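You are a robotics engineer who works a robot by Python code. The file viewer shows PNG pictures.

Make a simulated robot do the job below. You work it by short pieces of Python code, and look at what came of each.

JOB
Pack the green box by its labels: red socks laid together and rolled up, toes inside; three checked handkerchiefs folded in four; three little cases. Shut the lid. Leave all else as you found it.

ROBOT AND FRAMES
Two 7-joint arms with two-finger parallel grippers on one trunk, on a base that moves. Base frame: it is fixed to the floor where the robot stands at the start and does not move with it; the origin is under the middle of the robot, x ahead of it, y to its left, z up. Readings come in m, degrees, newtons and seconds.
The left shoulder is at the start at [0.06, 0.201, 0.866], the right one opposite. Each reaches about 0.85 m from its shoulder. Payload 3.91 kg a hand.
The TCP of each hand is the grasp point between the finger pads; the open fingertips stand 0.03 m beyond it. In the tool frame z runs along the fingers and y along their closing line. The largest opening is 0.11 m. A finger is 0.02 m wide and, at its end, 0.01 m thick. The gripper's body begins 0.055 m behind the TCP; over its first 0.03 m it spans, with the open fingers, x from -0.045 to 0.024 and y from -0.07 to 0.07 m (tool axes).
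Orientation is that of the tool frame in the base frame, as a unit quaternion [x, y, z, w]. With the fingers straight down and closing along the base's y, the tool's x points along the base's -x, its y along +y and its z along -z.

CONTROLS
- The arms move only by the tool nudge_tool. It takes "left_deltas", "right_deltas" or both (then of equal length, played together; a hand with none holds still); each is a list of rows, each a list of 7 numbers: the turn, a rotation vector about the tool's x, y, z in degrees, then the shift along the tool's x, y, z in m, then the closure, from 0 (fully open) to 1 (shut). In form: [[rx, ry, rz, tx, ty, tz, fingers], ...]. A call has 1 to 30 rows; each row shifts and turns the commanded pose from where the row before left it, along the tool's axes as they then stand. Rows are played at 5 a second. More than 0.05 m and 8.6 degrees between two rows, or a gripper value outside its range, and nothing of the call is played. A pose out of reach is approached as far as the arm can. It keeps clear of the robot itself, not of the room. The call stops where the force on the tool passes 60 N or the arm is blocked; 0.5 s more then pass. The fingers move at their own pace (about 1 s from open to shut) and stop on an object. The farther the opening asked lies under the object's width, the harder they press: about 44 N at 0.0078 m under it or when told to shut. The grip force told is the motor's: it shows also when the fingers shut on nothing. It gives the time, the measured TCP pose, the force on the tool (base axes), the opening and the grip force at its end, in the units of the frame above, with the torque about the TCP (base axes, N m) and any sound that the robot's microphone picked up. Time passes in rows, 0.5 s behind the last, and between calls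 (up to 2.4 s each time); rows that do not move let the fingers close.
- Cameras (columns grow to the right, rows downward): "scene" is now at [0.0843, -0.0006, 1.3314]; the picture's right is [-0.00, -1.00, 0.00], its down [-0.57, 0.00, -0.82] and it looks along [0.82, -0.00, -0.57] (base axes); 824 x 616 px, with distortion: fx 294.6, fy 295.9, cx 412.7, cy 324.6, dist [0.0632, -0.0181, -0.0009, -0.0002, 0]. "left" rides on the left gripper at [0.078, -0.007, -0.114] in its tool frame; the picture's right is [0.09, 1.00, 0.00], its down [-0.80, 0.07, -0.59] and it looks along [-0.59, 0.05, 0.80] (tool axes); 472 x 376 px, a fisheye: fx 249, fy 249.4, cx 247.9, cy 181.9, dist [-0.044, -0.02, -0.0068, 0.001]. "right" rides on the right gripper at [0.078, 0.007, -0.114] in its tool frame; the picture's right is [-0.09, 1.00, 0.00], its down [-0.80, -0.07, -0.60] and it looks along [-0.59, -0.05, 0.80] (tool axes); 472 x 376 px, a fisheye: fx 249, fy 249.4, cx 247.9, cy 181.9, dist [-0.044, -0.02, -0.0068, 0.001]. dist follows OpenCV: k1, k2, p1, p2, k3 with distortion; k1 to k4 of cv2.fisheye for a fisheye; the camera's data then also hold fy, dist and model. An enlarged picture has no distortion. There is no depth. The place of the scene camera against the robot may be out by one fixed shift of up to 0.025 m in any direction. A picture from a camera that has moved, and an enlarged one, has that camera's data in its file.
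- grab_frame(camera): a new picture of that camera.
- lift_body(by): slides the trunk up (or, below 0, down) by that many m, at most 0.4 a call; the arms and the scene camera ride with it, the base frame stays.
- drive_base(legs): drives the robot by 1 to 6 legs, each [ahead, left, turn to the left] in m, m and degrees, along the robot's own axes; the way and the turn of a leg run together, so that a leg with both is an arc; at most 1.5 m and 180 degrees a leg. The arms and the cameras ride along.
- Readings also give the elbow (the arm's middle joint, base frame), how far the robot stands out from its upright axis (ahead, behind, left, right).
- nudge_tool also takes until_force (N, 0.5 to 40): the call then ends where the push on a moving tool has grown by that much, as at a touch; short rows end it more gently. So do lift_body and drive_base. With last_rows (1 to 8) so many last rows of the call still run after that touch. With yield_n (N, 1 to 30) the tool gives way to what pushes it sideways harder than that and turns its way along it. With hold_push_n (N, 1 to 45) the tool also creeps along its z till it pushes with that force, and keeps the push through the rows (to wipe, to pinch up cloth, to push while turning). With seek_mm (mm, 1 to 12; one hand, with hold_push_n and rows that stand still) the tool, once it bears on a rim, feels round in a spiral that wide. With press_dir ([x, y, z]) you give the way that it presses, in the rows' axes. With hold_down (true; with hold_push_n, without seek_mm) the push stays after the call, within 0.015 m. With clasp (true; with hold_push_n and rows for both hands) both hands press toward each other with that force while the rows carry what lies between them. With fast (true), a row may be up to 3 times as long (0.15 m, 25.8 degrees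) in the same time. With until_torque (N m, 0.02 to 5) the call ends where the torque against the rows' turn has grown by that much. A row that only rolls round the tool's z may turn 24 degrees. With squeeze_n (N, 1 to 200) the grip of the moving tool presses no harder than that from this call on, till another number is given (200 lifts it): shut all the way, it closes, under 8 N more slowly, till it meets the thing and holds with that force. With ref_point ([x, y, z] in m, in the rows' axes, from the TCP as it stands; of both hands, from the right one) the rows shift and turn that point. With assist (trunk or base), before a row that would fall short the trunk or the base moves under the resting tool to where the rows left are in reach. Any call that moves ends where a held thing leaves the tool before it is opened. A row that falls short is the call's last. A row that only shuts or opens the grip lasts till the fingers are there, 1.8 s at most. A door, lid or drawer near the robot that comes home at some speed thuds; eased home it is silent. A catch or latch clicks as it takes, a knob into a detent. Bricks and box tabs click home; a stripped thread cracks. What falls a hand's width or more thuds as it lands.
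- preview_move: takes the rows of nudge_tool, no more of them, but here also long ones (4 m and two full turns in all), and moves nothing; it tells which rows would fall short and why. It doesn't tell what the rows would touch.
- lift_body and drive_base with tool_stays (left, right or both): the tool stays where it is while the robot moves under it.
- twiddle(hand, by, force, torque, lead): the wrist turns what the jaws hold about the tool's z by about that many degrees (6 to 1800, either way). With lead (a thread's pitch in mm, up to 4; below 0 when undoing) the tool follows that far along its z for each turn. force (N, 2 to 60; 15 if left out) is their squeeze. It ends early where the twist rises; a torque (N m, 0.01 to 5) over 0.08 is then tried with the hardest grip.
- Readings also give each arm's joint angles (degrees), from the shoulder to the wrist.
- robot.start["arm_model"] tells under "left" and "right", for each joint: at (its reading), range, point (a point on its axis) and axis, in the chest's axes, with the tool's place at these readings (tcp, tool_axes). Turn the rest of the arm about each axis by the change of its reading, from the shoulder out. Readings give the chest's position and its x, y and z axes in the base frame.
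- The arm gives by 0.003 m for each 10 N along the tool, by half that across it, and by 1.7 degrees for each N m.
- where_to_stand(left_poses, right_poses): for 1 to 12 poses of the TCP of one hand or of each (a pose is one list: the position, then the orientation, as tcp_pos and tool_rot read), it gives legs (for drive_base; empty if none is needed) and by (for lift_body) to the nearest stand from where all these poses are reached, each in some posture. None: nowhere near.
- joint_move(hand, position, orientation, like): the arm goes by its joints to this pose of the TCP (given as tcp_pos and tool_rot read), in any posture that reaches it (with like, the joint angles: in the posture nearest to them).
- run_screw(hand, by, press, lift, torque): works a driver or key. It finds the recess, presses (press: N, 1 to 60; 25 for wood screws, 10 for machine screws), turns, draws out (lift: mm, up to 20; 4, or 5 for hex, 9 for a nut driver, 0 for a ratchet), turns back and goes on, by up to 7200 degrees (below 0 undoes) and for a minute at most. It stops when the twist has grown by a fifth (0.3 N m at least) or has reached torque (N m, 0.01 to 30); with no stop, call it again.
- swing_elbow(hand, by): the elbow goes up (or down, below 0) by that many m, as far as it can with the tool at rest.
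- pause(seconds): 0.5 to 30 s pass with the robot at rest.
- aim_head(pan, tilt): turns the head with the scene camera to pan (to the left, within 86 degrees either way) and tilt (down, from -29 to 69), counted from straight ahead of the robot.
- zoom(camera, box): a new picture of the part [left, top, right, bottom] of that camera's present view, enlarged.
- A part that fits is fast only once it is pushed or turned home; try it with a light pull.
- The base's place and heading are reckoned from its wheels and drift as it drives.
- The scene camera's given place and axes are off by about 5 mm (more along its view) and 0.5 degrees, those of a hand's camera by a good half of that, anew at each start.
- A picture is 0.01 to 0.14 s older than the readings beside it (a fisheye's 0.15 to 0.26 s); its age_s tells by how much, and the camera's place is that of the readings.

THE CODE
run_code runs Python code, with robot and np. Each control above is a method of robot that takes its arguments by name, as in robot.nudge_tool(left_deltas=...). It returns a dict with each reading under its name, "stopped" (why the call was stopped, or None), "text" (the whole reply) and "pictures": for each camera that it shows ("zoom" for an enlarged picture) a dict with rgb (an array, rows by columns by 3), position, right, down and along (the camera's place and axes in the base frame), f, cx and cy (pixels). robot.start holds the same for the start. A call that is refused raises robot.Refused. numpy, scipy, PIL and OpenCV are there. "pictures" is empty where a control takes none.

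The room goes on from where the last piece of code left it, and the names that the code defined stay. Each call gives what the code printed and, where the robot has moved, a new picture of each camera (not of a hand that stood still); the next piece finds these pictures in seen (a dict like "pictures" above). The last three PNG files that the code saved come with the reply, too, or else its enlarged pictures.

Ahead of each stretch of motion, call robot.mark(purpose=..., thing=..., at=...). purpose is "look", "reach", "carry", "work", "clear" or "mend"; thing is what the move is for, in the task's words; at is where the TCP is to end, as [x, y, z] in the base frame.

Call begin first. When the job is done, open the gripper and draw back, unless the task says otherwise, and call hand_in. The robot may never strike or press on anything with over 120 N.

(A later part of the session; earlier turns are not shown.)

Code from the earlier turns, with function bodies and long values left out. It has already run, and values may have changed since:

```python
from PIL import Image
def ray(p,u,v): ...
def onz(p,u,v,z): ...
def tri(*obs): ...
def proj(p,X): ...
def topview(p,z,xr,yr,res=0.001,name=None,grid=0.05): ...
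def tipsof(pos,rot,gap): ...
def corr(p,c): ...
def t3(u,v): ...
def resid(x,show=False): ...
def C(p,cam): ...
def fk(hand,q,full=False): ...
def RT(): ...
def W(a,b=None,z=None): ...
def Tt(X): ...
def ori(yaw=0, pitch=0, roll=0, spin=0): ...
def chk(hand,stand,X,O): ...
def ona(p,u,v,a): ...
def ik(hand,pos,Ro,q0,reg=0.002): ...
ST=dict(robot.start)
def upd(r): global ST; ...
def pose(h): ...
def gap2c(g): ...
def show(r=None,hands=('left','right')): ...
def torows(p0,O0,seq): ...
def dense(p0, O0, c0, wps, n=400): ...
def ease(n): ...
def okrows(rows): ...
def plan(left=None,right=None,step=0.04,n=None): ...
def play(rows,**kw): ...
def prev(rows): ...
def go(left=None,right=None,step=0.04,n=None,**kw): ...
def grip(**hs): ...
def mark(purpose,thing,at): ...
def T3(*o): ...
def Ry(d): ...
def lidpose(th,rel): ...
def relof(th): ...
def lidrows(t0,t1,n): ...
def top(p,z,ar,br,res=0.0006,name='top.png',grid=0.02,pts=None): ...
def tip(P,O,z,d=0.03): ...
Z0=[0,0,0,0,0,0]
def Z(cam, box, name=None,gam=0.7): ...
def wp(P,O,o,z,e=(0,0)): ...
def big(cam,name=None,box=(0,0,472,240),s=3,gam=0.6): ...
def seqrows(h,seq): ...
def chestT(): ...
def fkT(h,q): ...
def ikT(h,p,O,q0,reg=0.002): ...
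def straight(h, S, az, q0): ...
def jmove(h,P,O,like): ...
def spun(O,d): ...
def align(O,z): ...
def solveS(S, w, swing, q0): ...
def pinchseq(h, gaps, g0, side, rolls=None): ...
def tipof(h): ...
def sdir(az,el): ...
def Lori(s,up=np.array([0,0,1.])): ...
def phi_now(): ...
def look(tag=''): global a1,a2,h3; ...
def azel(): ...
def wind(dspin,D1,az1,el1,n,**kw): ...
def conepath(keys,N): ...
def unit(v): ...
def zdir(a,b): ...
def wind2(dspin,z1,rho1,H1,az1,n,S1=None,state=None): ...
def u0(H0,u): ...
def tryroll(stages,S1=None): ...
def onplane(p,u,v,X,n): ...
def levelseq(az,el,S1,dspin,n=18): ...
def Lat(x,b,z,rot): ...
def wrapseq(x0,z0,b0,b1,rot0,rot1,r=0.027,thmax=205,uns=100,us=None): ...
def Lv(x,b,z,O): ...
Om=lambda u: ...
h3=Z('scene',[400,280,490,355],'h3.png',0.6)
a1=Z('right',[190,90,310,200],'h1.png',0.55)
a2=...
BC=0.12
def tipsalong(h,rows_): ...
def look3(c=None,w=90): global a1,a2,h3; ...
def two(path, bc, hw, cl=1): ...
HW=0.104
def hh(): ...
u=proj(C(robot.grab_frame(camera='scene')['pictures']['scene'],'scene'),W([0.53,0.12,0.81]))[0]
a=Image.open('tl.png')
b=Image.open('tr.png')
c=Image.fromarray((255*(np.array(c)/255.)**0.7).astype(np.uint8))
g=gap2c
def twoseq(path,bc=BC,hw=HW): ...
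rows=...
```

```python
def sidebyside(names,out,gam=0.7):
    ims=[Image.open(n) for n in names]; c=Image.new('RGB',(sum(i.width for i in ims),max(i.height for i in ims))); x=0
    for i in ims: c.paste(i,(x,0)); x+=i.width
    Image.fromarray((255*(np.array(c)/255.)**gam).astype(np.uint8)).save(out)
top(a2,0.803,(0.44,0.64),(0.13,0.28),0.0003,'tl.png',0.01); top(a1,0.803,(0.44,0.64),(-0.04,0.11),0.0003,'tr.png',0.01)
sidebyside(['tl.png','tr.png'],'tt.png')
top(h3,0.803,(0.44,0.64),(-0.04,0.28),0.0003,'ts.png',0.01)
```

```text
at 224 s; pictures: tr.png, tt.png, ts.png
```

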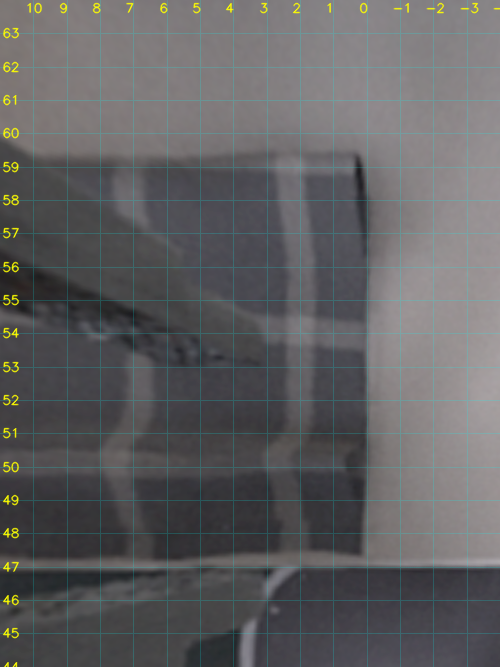

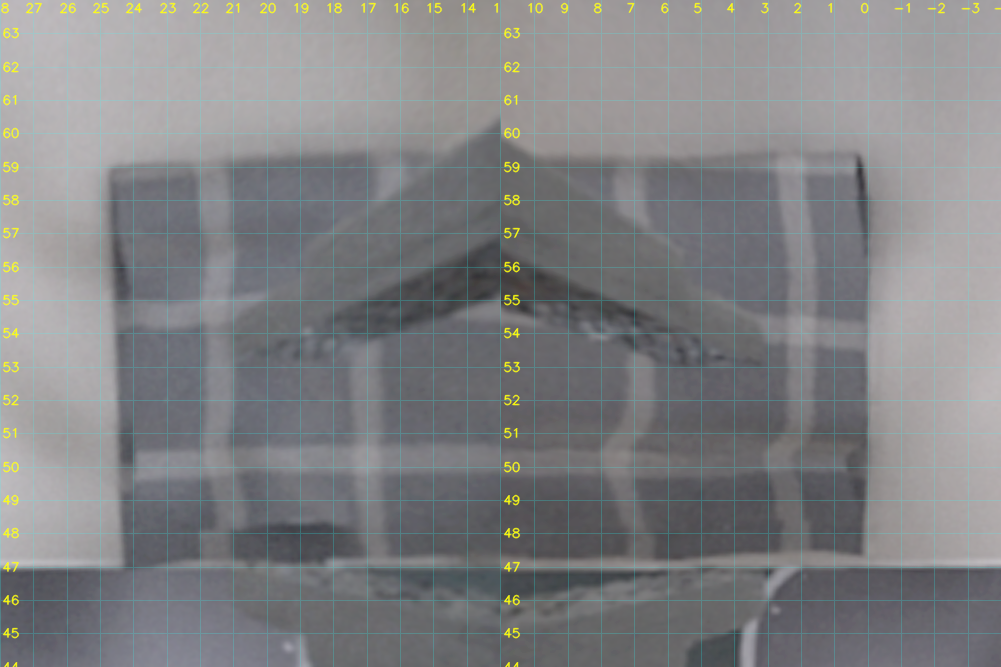

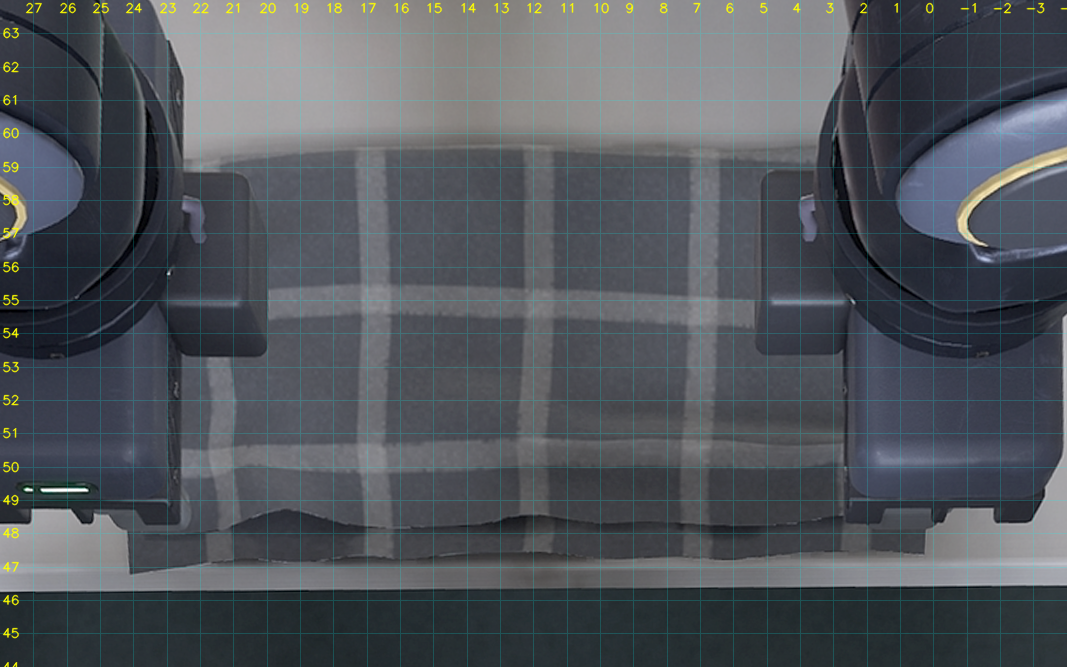

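```python
Ol=ori(-90,0,0); O0=ori(0)
mark('reach','grey checked handkerchief',[0.533,0.219,0.84])
G0=0.032
r=go(left=[([0.53,0.30,0.93],Ol,g(0.044)),([0.60,0.43,1.05],ori(-90,0,15),g(0.04))],
     right=[(tip([0.53,0.07],ori(65),0.86),ori(65),g(0.04)),(tip([0.536,0.18],ori(10),0.85),ori(10),g(G0)),(tip([0.533,0.219],O0,0.825),O0,g(G0)),(tip([0.533,0.219],O0,0.809),O0,g(G0))],step=0.035)
look3([0.53,0.14,0.81],70); hh()
```

```text
left p [0.5996 0.431  1.0491] z [ 0.26 -0.01 -0.97] y [ 0.97 -0.    0.26] F [-0.2  0.5  0.2] gap 0.041 gf 0.1 q [ 36.   8.  22. 119. -30.  37. -87.]
right p [0.5332 0.2185 0.8384] z [-0.   -0.01 -1.  ] y [ 0.01  1.   -0.01] F [ 0.6 -0.1 -0.1] gap 0.0324 gf 0.2 q [-28.  74.  21.  98. -62.  42.  96.]
  | left joints allow a turn about the tool's z of: [90.0, -260.0] | right joints allow a turn about the tool's z of: [170.0, -270.0]
at 228 s; pictures: scene, right, left, h2.png, hh.png, h3.png
```

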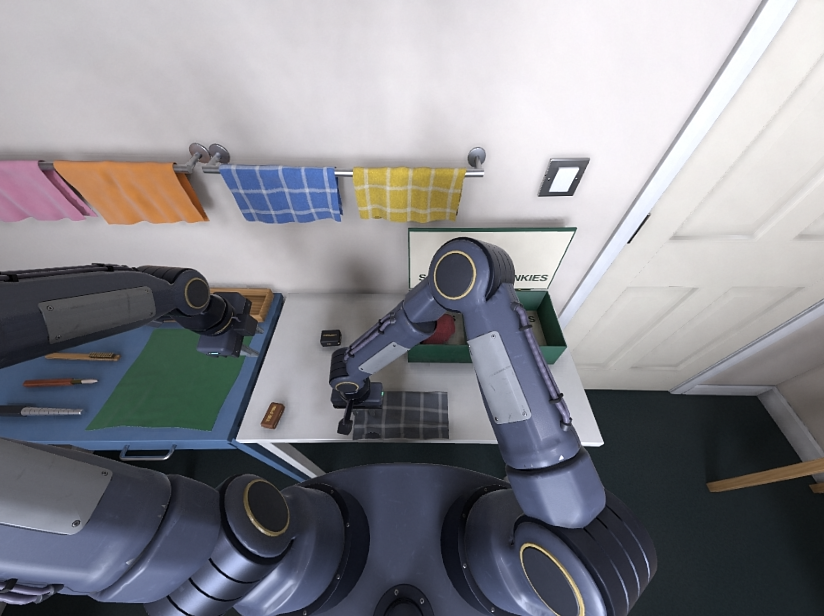

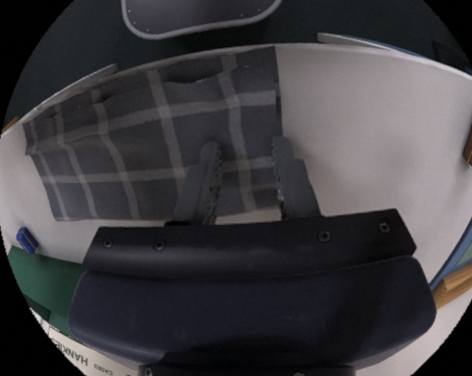

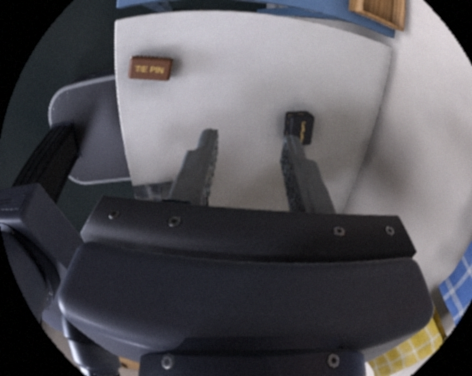

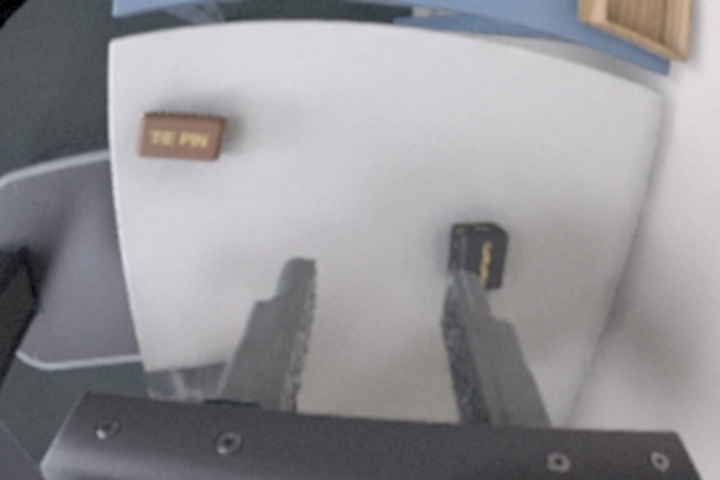

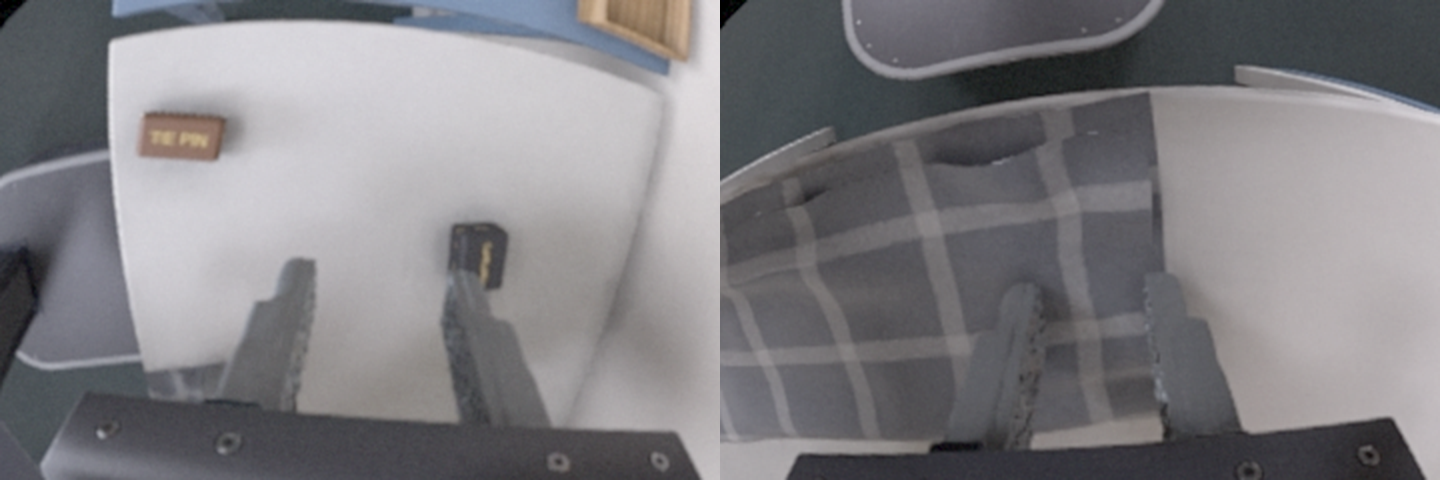

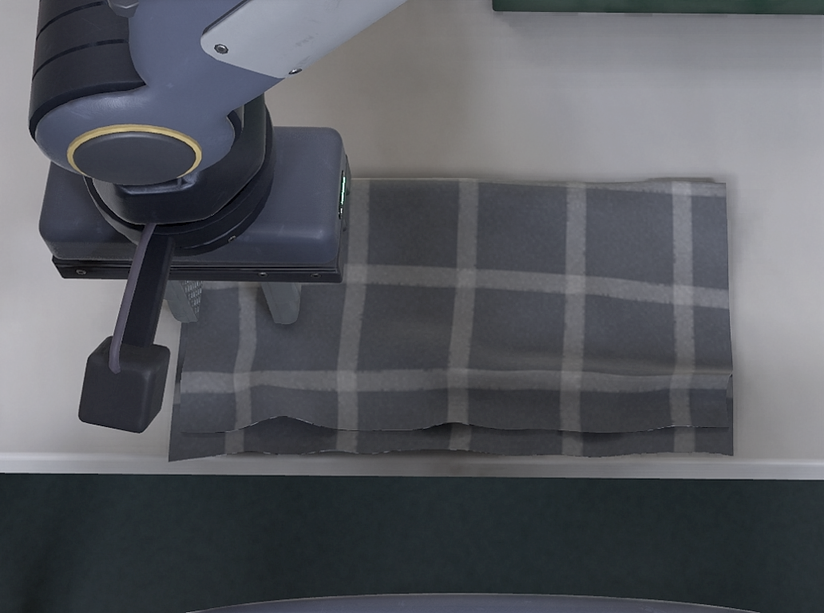

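```python
top(a1,0.803,(0.46,0.60),(0.15,0.27),0.0002,'tr.png',0.01)
r=go(right=[(tip([0.533,0.2145],O0,0.803),O0,g(G0))],n=2)
r=play({'right':[Z0+[g(G0)]]*4},hold_push_n=5)
print(tipof('right'))
a1=big('right','h1.png',box=(60,0,420,240),s=2)
```

```text
right p [0.5336 0.2151 0.8333] z [ 0.  0. -1.] y [-0.01  1.    0.  ] F [0.2 0.1 0.1] gap 0.0324 gf 0.1 q [-28.  74.  20.  99. -63.  40.  96.]
  | right joints allow a turn about the tool's z of: [170.0, -270.0]
right p [0.5334 0.2151 0.8318] z [ 0.    0.01 -1.  ] y [-0.01  1.    0.01] F [ 0.1 -1.1  5.5] gap 0.0324 gf 0.0 q [-28.  74.  19.  99. -63.  40.  96.]
  | right joints allow a turn about the tool's z of: [170.0, -270.0]
[0.5335 0.2153 0.8018]
at 230 s; pictures: scene, right, tr.png, h1.png
```

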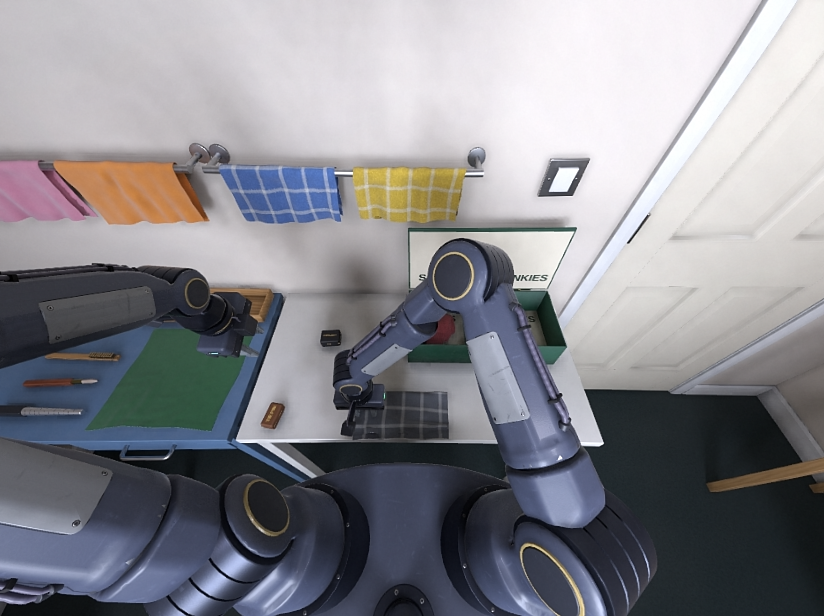

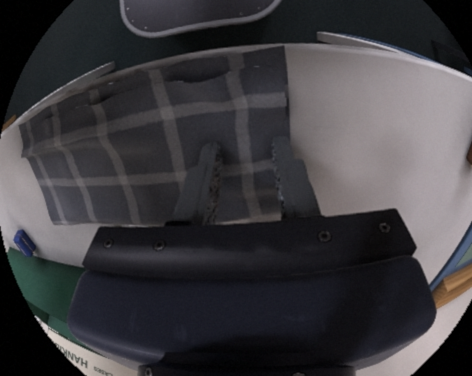

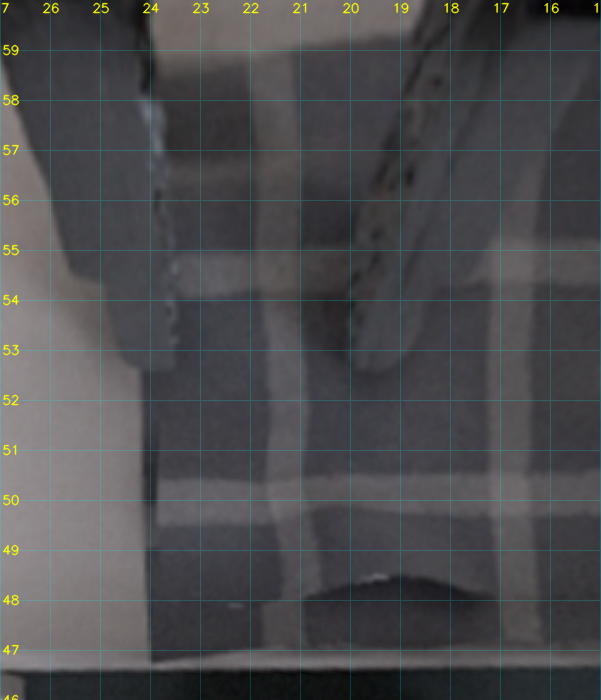

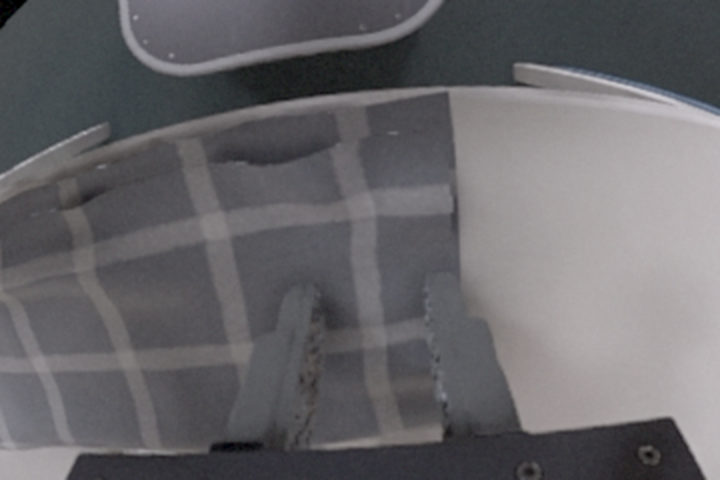

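```python
r=play({'right':[Z0+[g(G0)],Z0+[1]]},hold_push_n=5,squeeze_n=25)
print(tipof('right'))
look3([0.53,0.14,0.81],70); hh()
```

```text
right p [0.5335 0.2152 0.8319] z [ 0.  0. -1.] y [-0.01  1.    0.  ] F [0.2 0.8 4. ] gap 0.002 gf 27.0 q [-28.  74.  20.  99. -63.  40.  96.]
  | right joints allow a turn about the tool's z of: [170.0, -270.0]
[0.5336 0.2153 0.8019]
at 232 s; pictures: scene, right, h2.png, hh.png, h3.png
```

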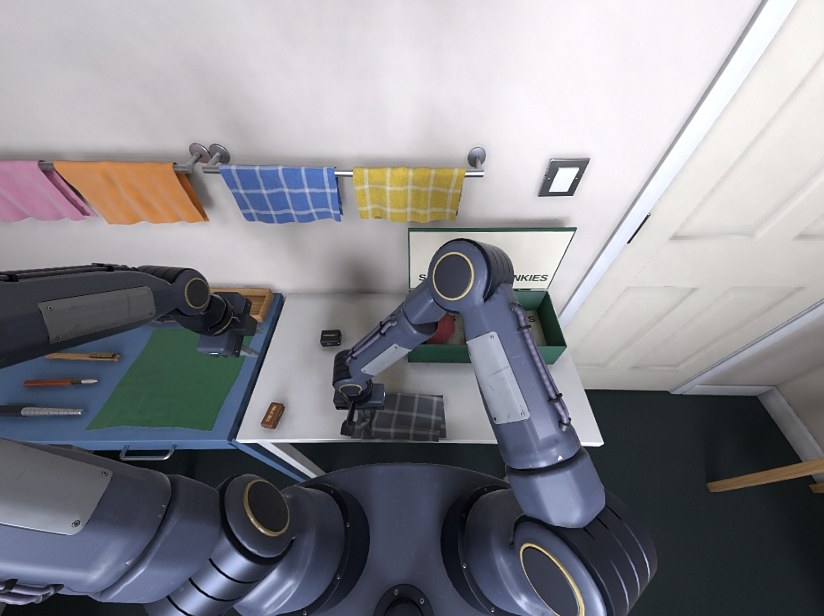

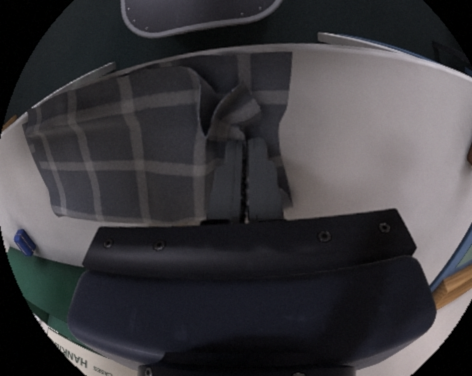

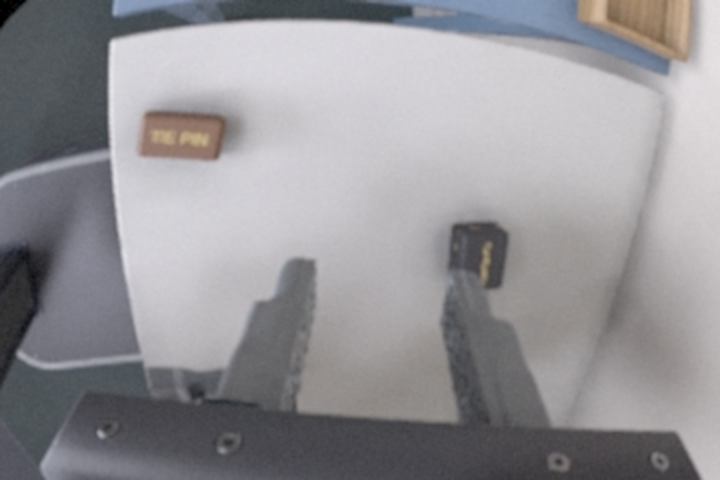

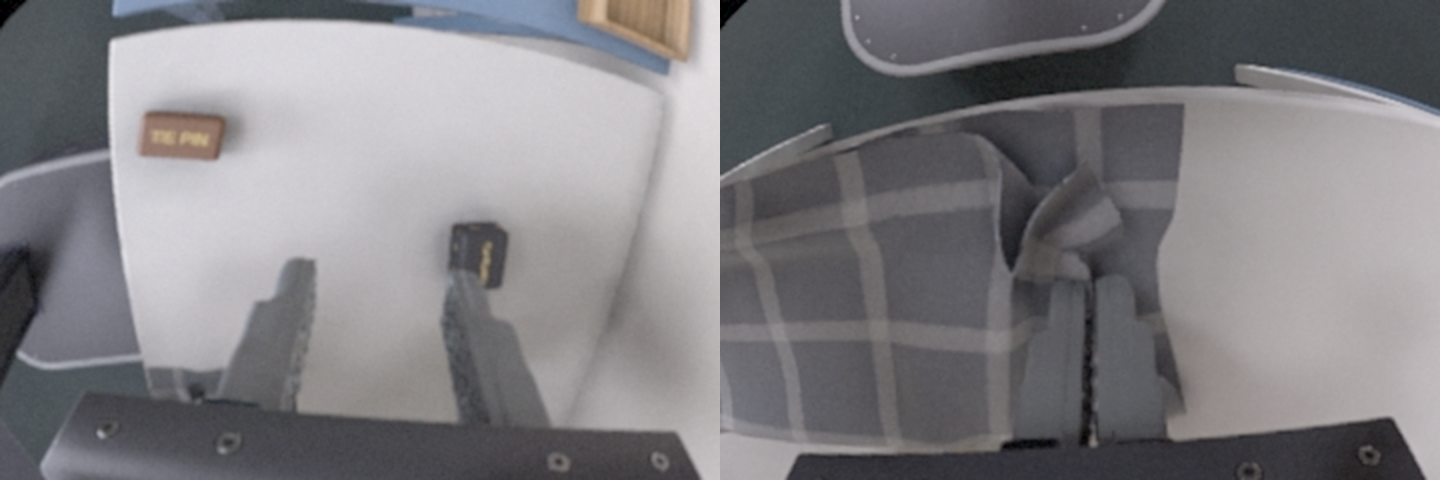

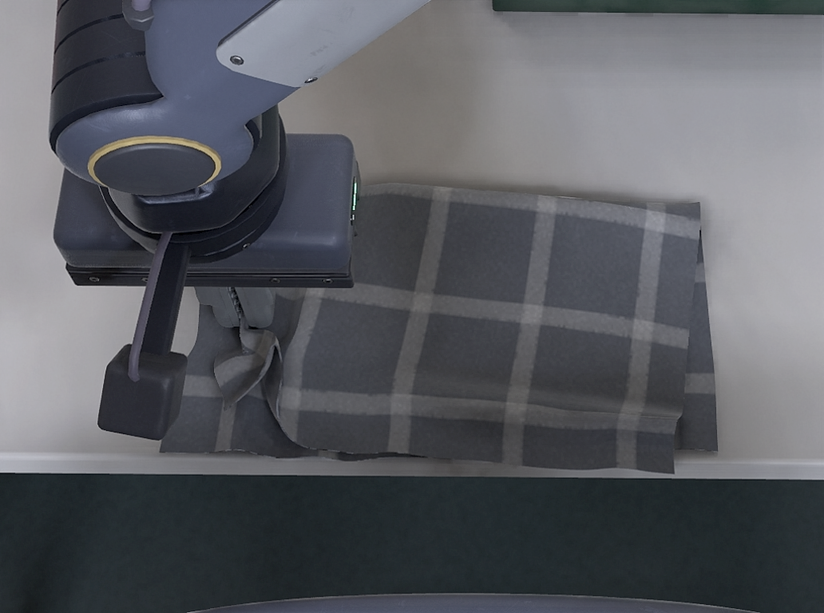

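```python
zr=Z('right',[180,40,320,200],'zr.png',0.55)
u=proj(C(robot.grab_frame(camera='scene')['pictures']['scene'],'scene'),W([0.515,0.2,0.81]))[0]
z3=Z('scene',[int(u[0]-32),int(u[1]-24),int(u[0]+32),int(u[1]+24)],'z3.png',0.6)
top(h3,0.803,(0.44,0.64),(-0.04,0.28),0.0003,'ts.png',0.01)
```

```text
at 232 s; pictures: zr.png, z3.png, ts.png
```

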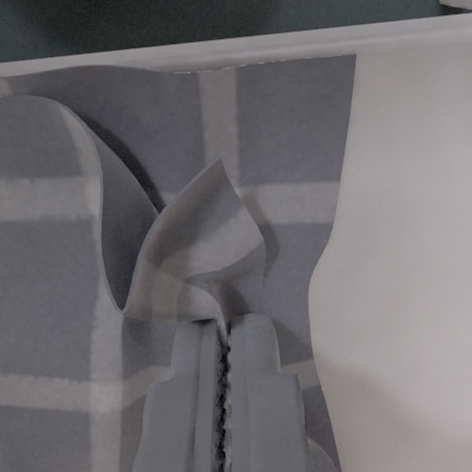

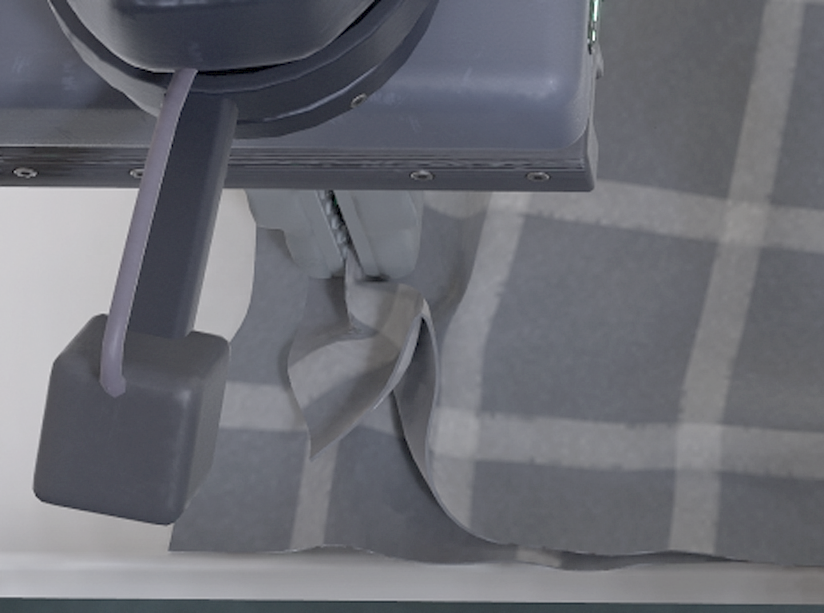

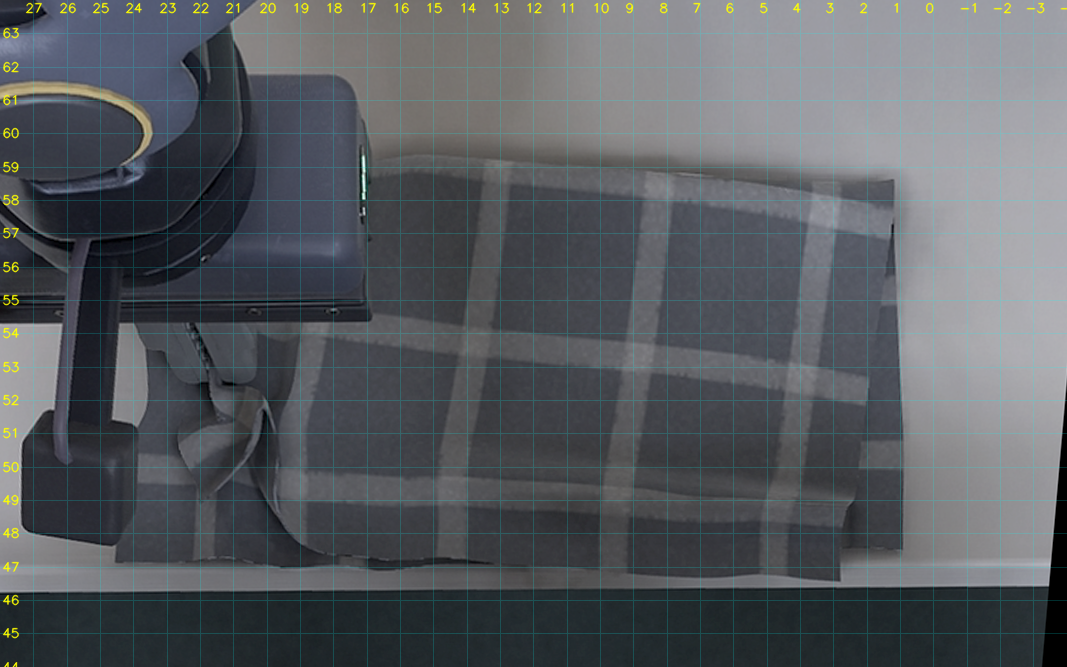

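```python
mark('carry','grey checked handkerchief',[0.535,0.205,0.87])
r=go(right=[(tip([0.534,0.208],O0,0.835),O0,1)],n=4)
zr=Z('right',[150,20,350,220],'zr.png',0.55)
u=proj(C(robot.grab_frame(camera='scene')['pictures']['scene'],'scene'),W([0.515,0.15,0.81]))[0]
z3=Z('scene',[int(u[0]-60),int(u[1]-45),int(u[0]+60),int(u[1]+45)],'z3.png',0.6)
```

```text
right p [0.5339 0.2075 0.8629] z [ 0. -0. -1.] y [ 0.  1. -0.] F [ 0.4  0.  -0.3] gap 0.002 gf 27.3 q [-27.  69.  21. 102. -60.  42.  94.]
  | right joints allow a turn about the tool's z of: [170.0, -270.0]
at 234 s; pictures: scene, right, zr.png, z3.png
```

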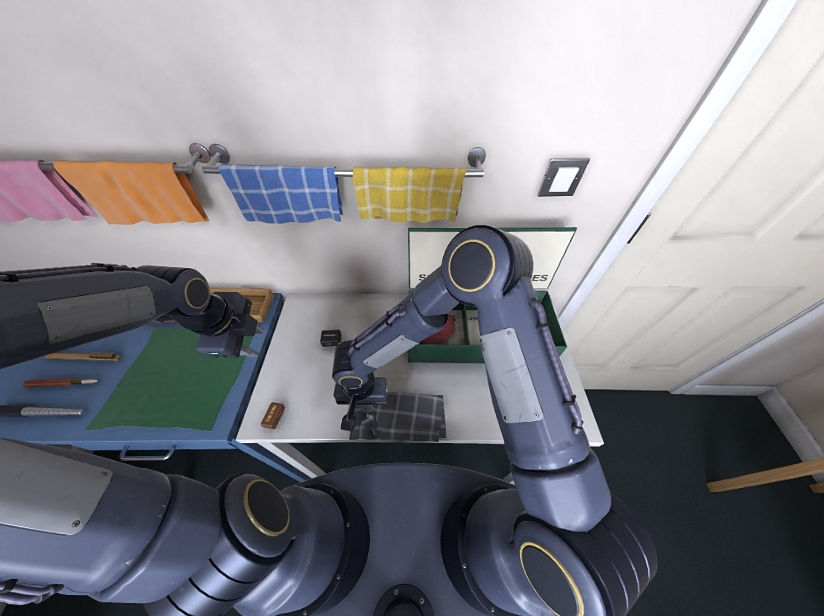

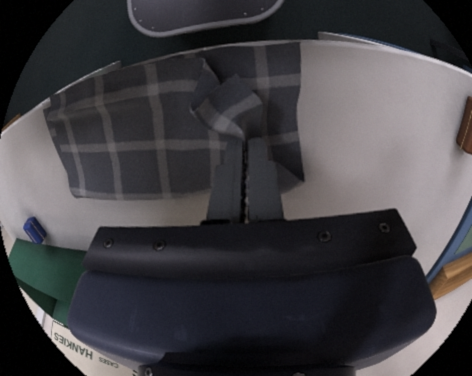

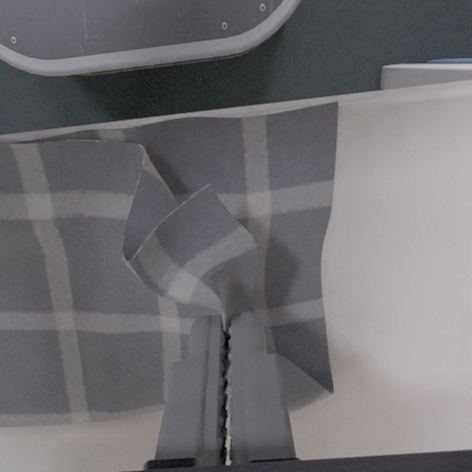

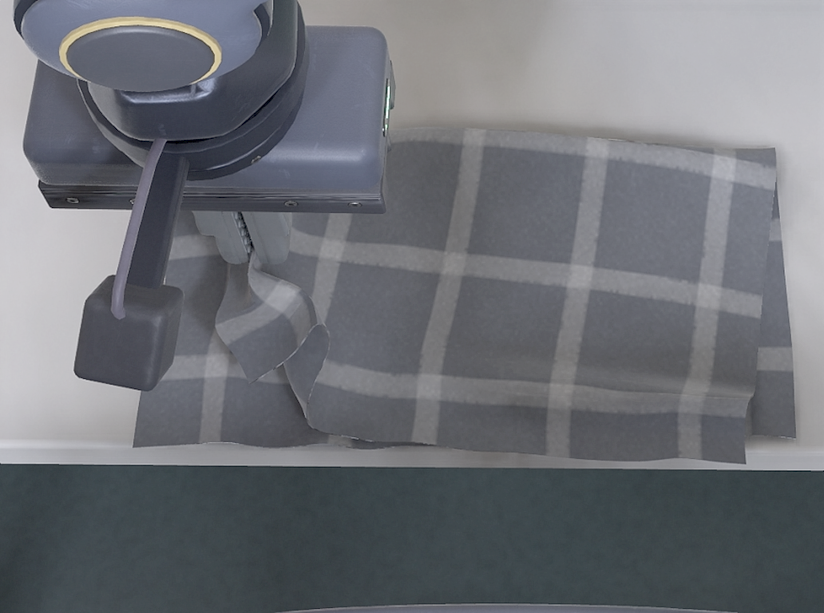

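```python
a1=big('right','h1.png',box=(60,0,420,240),s=2)
top(zr,0.801,(0.46,0.60),(0.15,0.27),0.0002,'tr.png',0.01)
top(z3,0.801,(0.45,0.61),(-0.01,0.27),0.0003,'ts.png',0.01)
print(robot.start['text'][:3000] if 'text' in robot.start else robot.start.keys())
```

```text
t: 0.0
left_tcp_pos: [0.4543, 0.2403, 1.101]
left_tool_rot: [0.0, 1.0, 0.0, 0.001]
left_contact_force: [0.0, 0.0, 0.0]
left_torque: [0.0, 0.0, 0.0]
left_finger_gap: 0.11
left_grip_force: 0.1
left_joint angles: [-16.5, 20.1, -0.4, 49.3, -21.1, 114.7, 7.9]
left_elbow: [0.171, 0.279, 1.176]
right_tcp_pos: [0.4587, -0.2538, 1.0941]
right_tool_rot: [0.001, 1.0, 0.001, -0.001]
right_contact_force: [0.0, 0.0, 0.0]
right_torque: [0.0, 0.0, 0.0]
right_finger_gap: 0.11
right_grip_force: 0.1
right_joint angles: [-13.4, 20.1, 1.1, 49.6, -21.7, 113.8, 6.3]
right_elbow: [0.173, -0.285, 1.174]
trunk travel left (down, up): [-0.31, 0.28]
robot x, y, heading: [0.002, -0.0009, 0.1]
stands out: [0.5, 0.29, 0.35, 0.35]
chest position: [0.0015, -0.0, 0.8662]
chest axes: [[1.0, 0.0, -0.0018], [0.0, 1.0, 0.0], [0.0018, 0.0, 1.0]]
head pan, tilt: [-0.3, 34.4]
at 234 s; pictures: h1.png, tr.png, ts.png
```

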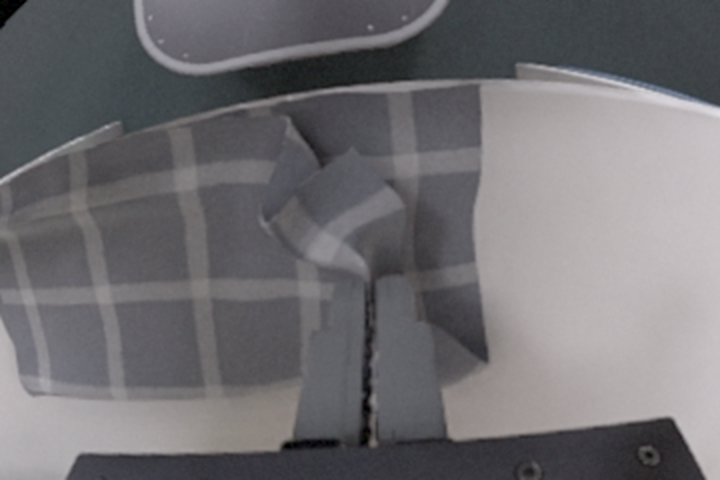

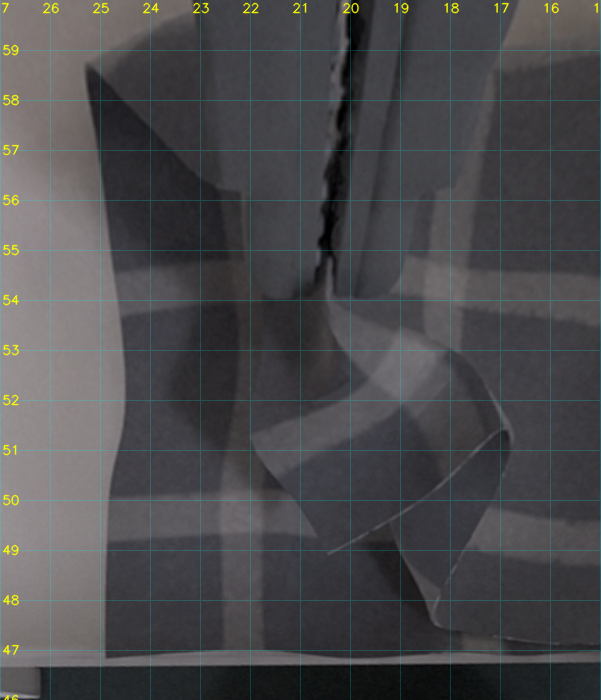

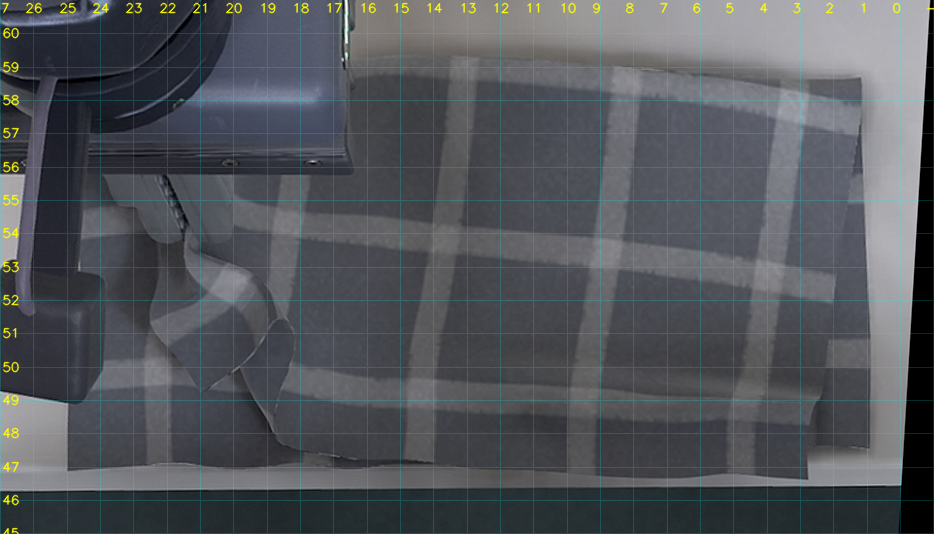

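```python
mark('mend','grey checked handkerchief',[0.534,0.224,0.832])
r=go(right=[(tip([0.534,0.200],O0,0.815),O0,1),(tip([0.534,0.2025],O0,0.807),O0,1),(tip([0.534,0.208],O0,0.8028),O0,1)],n=5)
rows=seqrows('right',[(tip([0.534,0.207+gg/2],O0,0.8026),O0,g(gg)) for gg in (0.013,0.020,0.027,0.033,0.033)])
r=play({'right':rows})
zr=Z('right',[170,40,330,200],'zr.png',0.55)
z3=Z('scene',[int(u[0]-60),int(u[1]-45),int(u[0]+60),int(u[1]+45)],'z3.png',0.6)
```

```text
right p [0.5329 0.208  0.8327] z [ 0. -0. -1.] y [ 0.  1. -0.] F [ 0.4 -0.3 -0.1] gap 0.002 gf 27.2 q [-28.  73.  18. 100. -62.  39.  96.]
  | right joints allow a turn about the tool's z of: [170.0, -270.0]
right p [0.5345 0.2235 0.8327] z [-0.01  0.   -1.  ] y [-0.01  1.    0.  ] F [ 0.5 -0.3  0.1] gap 0.0331 gf 0.0 q [-28.  75.  20.  97. -61.  41.  94.]
  | right joints allow a turn about the tool's z of: [170.0, -270.0]
at 236 s; pictures: scene, right, zr.png, z3.png
```

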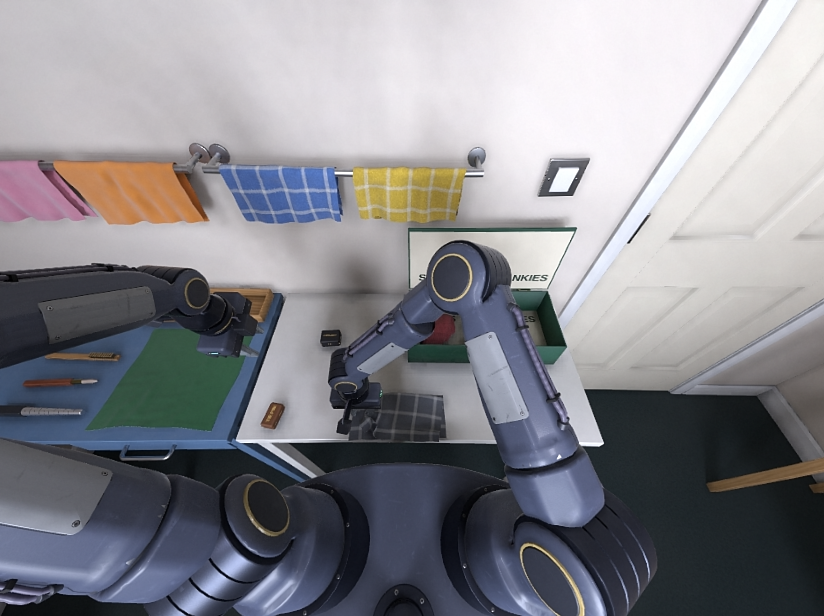

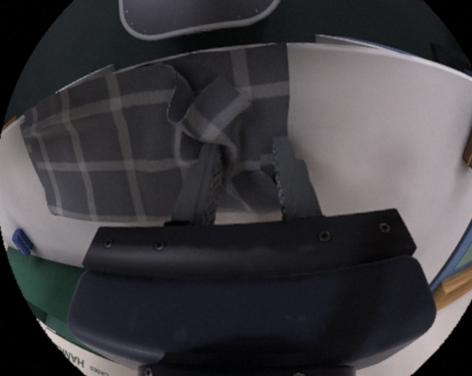

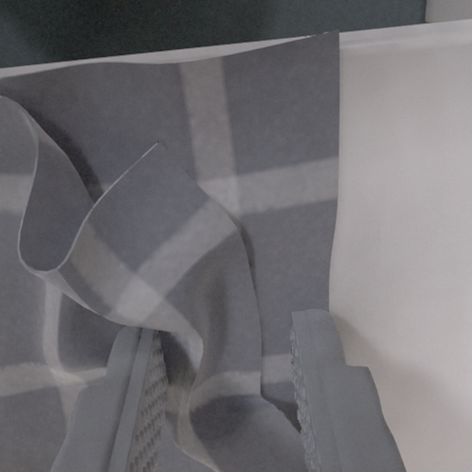

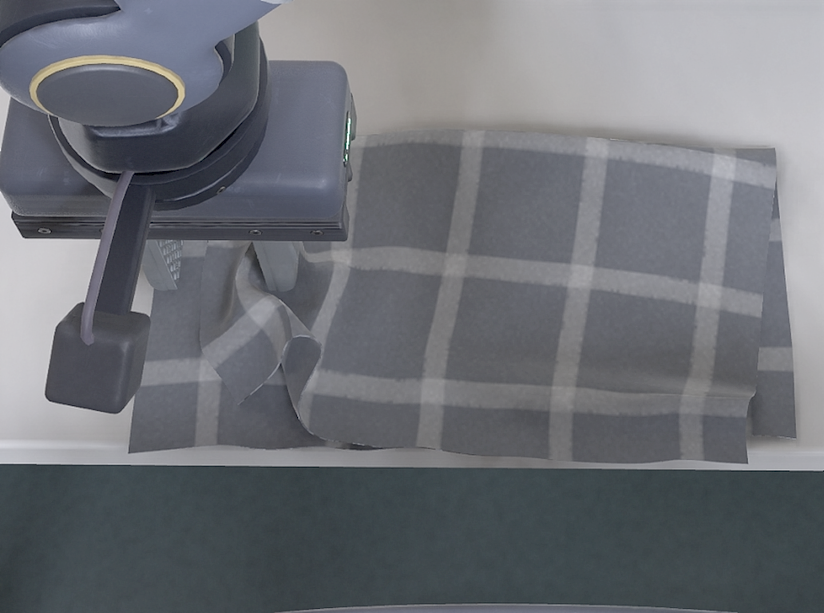

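```python
r=play({'right':[Z0+[g(0.033)]]*4},hold_push_n=6)
print(tipof('right'))
def sidepinch(h,g0,side,step=0.005):
    # the finger on tool side 'side' keeps its place while the other one comes to it
    rows=[];gg=g0
    while gg-step>0.006:
        gg-=step; rows.append([0,0,0,0,side*step/2,0,g(gg)])
    rows.append([0,0,0,0,side*(gg-0.003)/2,0,1]); rows.append(Z0+[1]); rows.append(Z0+[1])
    return rows
r=play({'right':sidepinch('right',0.033,-1)},hold_push_n=6,squeeze_n=25)
print(tipof('right'))
zr=Z('right',[170,40,330,200],'zr.png',0.55)
z3=Z('scene',[int(u[0]-60),int(u[1]-45),int(u[0]+60),int(u[1]+45)],'z3.png',0.6)
```

```text
right p [0.5345 0.2236 0.8316] z [-0.01 -0.   -1.  ] y [-0.  1. -0.] F [ 0.1 -0.3  7.2] gap 0.0331 gf 0.4 q [-28.  75.  20.  97. -61.  42.  94.]
  | right joints allow a turn about the tool's z of: [170.0, -270.0]
[0.5344 0.2236 0.8016]
right p [0.5338 0.2089 0.8318] z [-0.01  0.   -1.  ] y [-0.  1.  0.] F [-0.5 -1.   5.6] gap 0.002 gf 19.4 q [-27.  73.  19. 100. -62.  39.  95.]
  | right joints allow a turn about the tool's z of: [170.0, -270.0]
[0.5336 0.2091 0.8018]
at 239 s; pictures: scene, right, zr.png, z3.png
```

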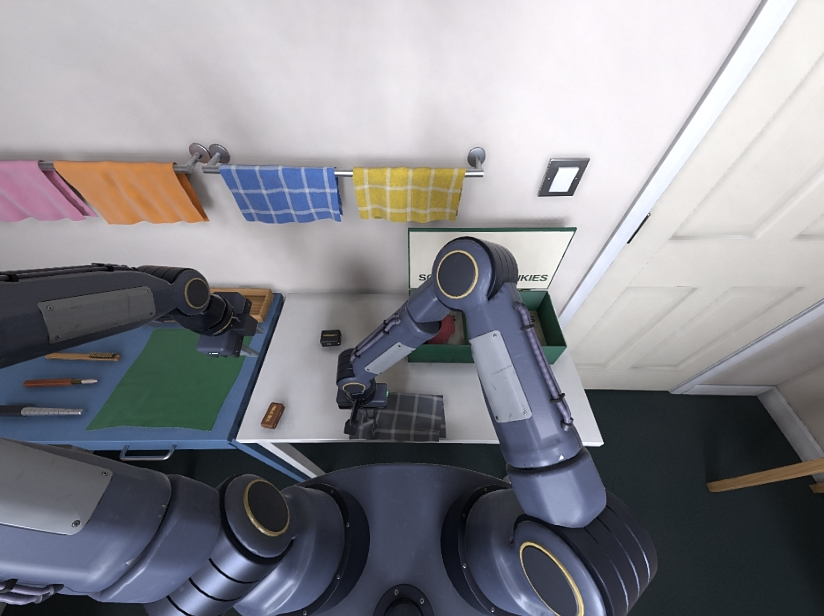

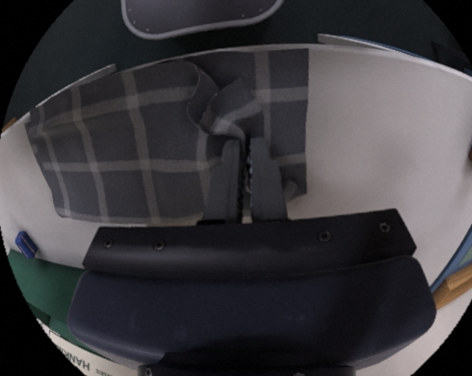

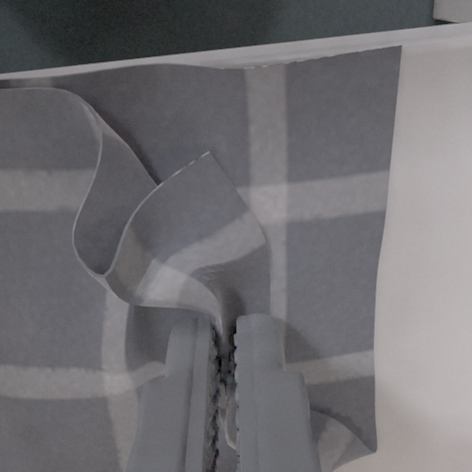

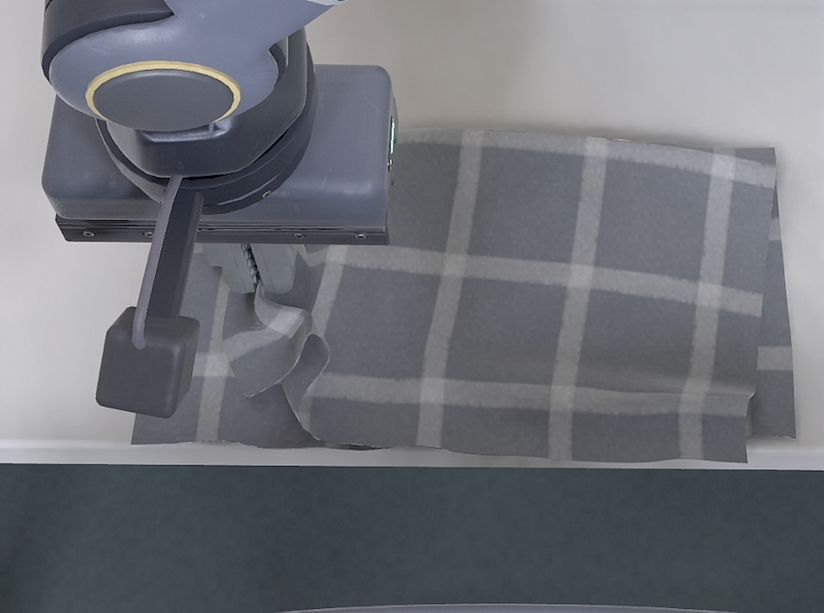

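```python
def FT(h):
    return np.round(np.array(ST.get(h+'_mean force',ST[h+'_contact_force']))@RT(),1), np.round(np.array(ST[h+'_torque'])@RT(),3)
print('closed',FT('right'))
Or=ori(0,0,0)
rows=seqrows('right',[(tip([0.534,0.208],Or,0.8028),Or,1)]+[(tip([0.534,0.207+gg/2],Or,0.8028),Or,g(gg)) for gg in (0.013,0.020,0.027,0.033,0.033)])
r=play({'right':rows}); print('free',FT('right'), pose('right')[1][:,2])
r=play({'right':[Z0+[g(0.033)]]*5},hold_push_n=10)
print(tipof('right'),FT('right'), pose('right')[1][:,2])
zr=Z('right',[170,40,330,200],'zr.png',0.55)
```

```text
closed (array([-0.2,  0.6,  7.4]), array([-0.031,  0.074, -0.01 ]))
right p [0.5349 0.2229 0.832 ] z [ 0.  0. -1.] y [0. 1. 0.] F [ 0.3 -1.   1.5] gap 0.0328 gf 0.0 q [-29.  75.  20.  97. -61.  41.  95.]
  | right joints allow a turn about the tool's z of: [170.0, -270.0]
free (array([-0.2,  0.6,  7.4]), array([0.032, 0.016, 0.   ])) [ 0.  0. -1.]
right p [0.5348 0.2233 0.8317] z [ 0. -0. -1.] y [ 0.  1. -0.] F [ 0.3 -1.9  9.9] gap 0.0328 gf 0.1 q [-29.  75.  20.  97. -61.  41.  95.]
  | right joints allow a turn about the tool's z of: [170.0, -270.0]
[0.5349 0.2233 0.8017] (array([ 0.4, -2.1,  8.9]), array([-0.016,  0.032,  0.   ])) [ 0.002  -0.0001 -1.    ]
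at 242 s; pictures: scene, right, zr.png
```

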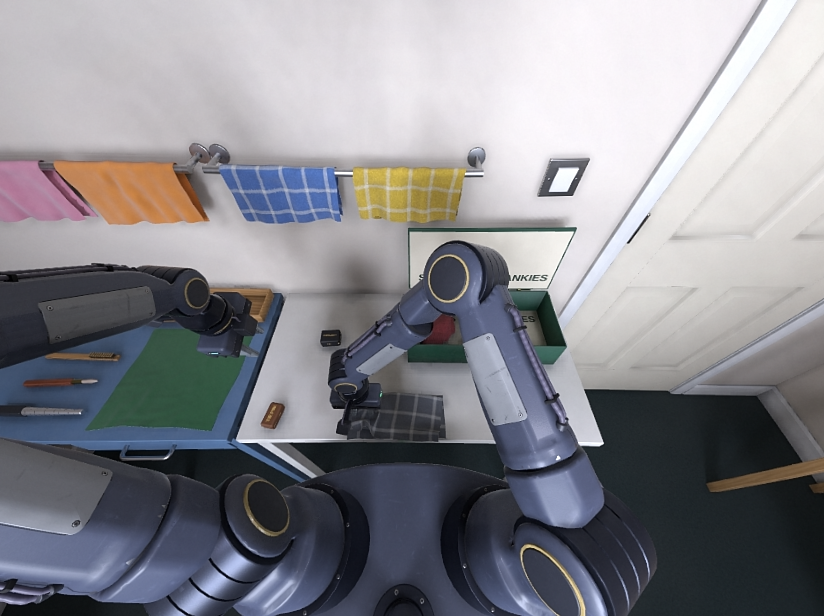

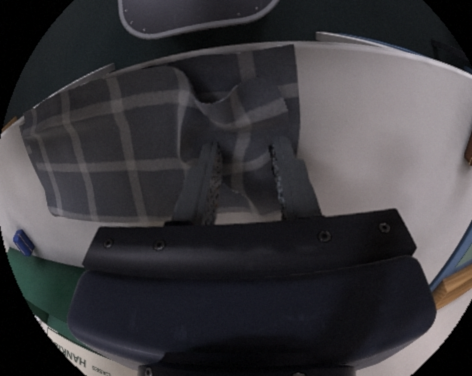

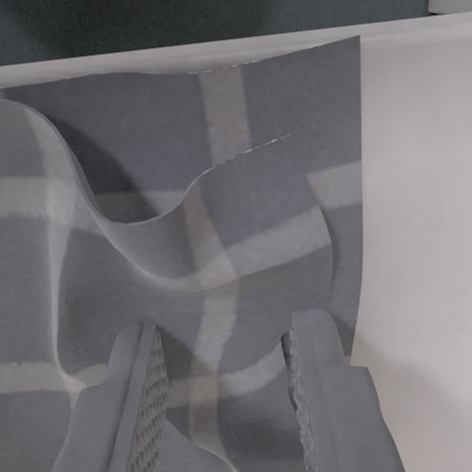

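```python
r=play({'right':[Z0+[g(0.033)]]*2+sidepinch('right',0.033,-1)},hold_push_n=20,squeeze_n=44)
print(tipof('right'),FT('right'))
zr=Z('right',[170,40,330,200],'zr.png',0.55)
z3=Z('scene',[int(u[0]-60),int(u[1]-45),int(u[0]+60),int(u[1]+45)],'z3.png',0.6)
```

```text
right p [0.5352 0.2122 0.8316] z [ 0.    0.01 -1.  ] y [0.   1.   0.01] F [ 0.   5.  19.1] gap 0.002 gf 36.3 q [-28.  73.  18. 100. -62.  38.  96.]
  | right joints allow a turn about the tool's z of: [170.0, -270.0]
[0.5354 0.2125 0.8016] (array([-0.1,  5. , 19.2]), array([-0.03 ,  0.084, -0.01 ]))
at 244 s; pictures: scene, right, zr.png, z3.png
```

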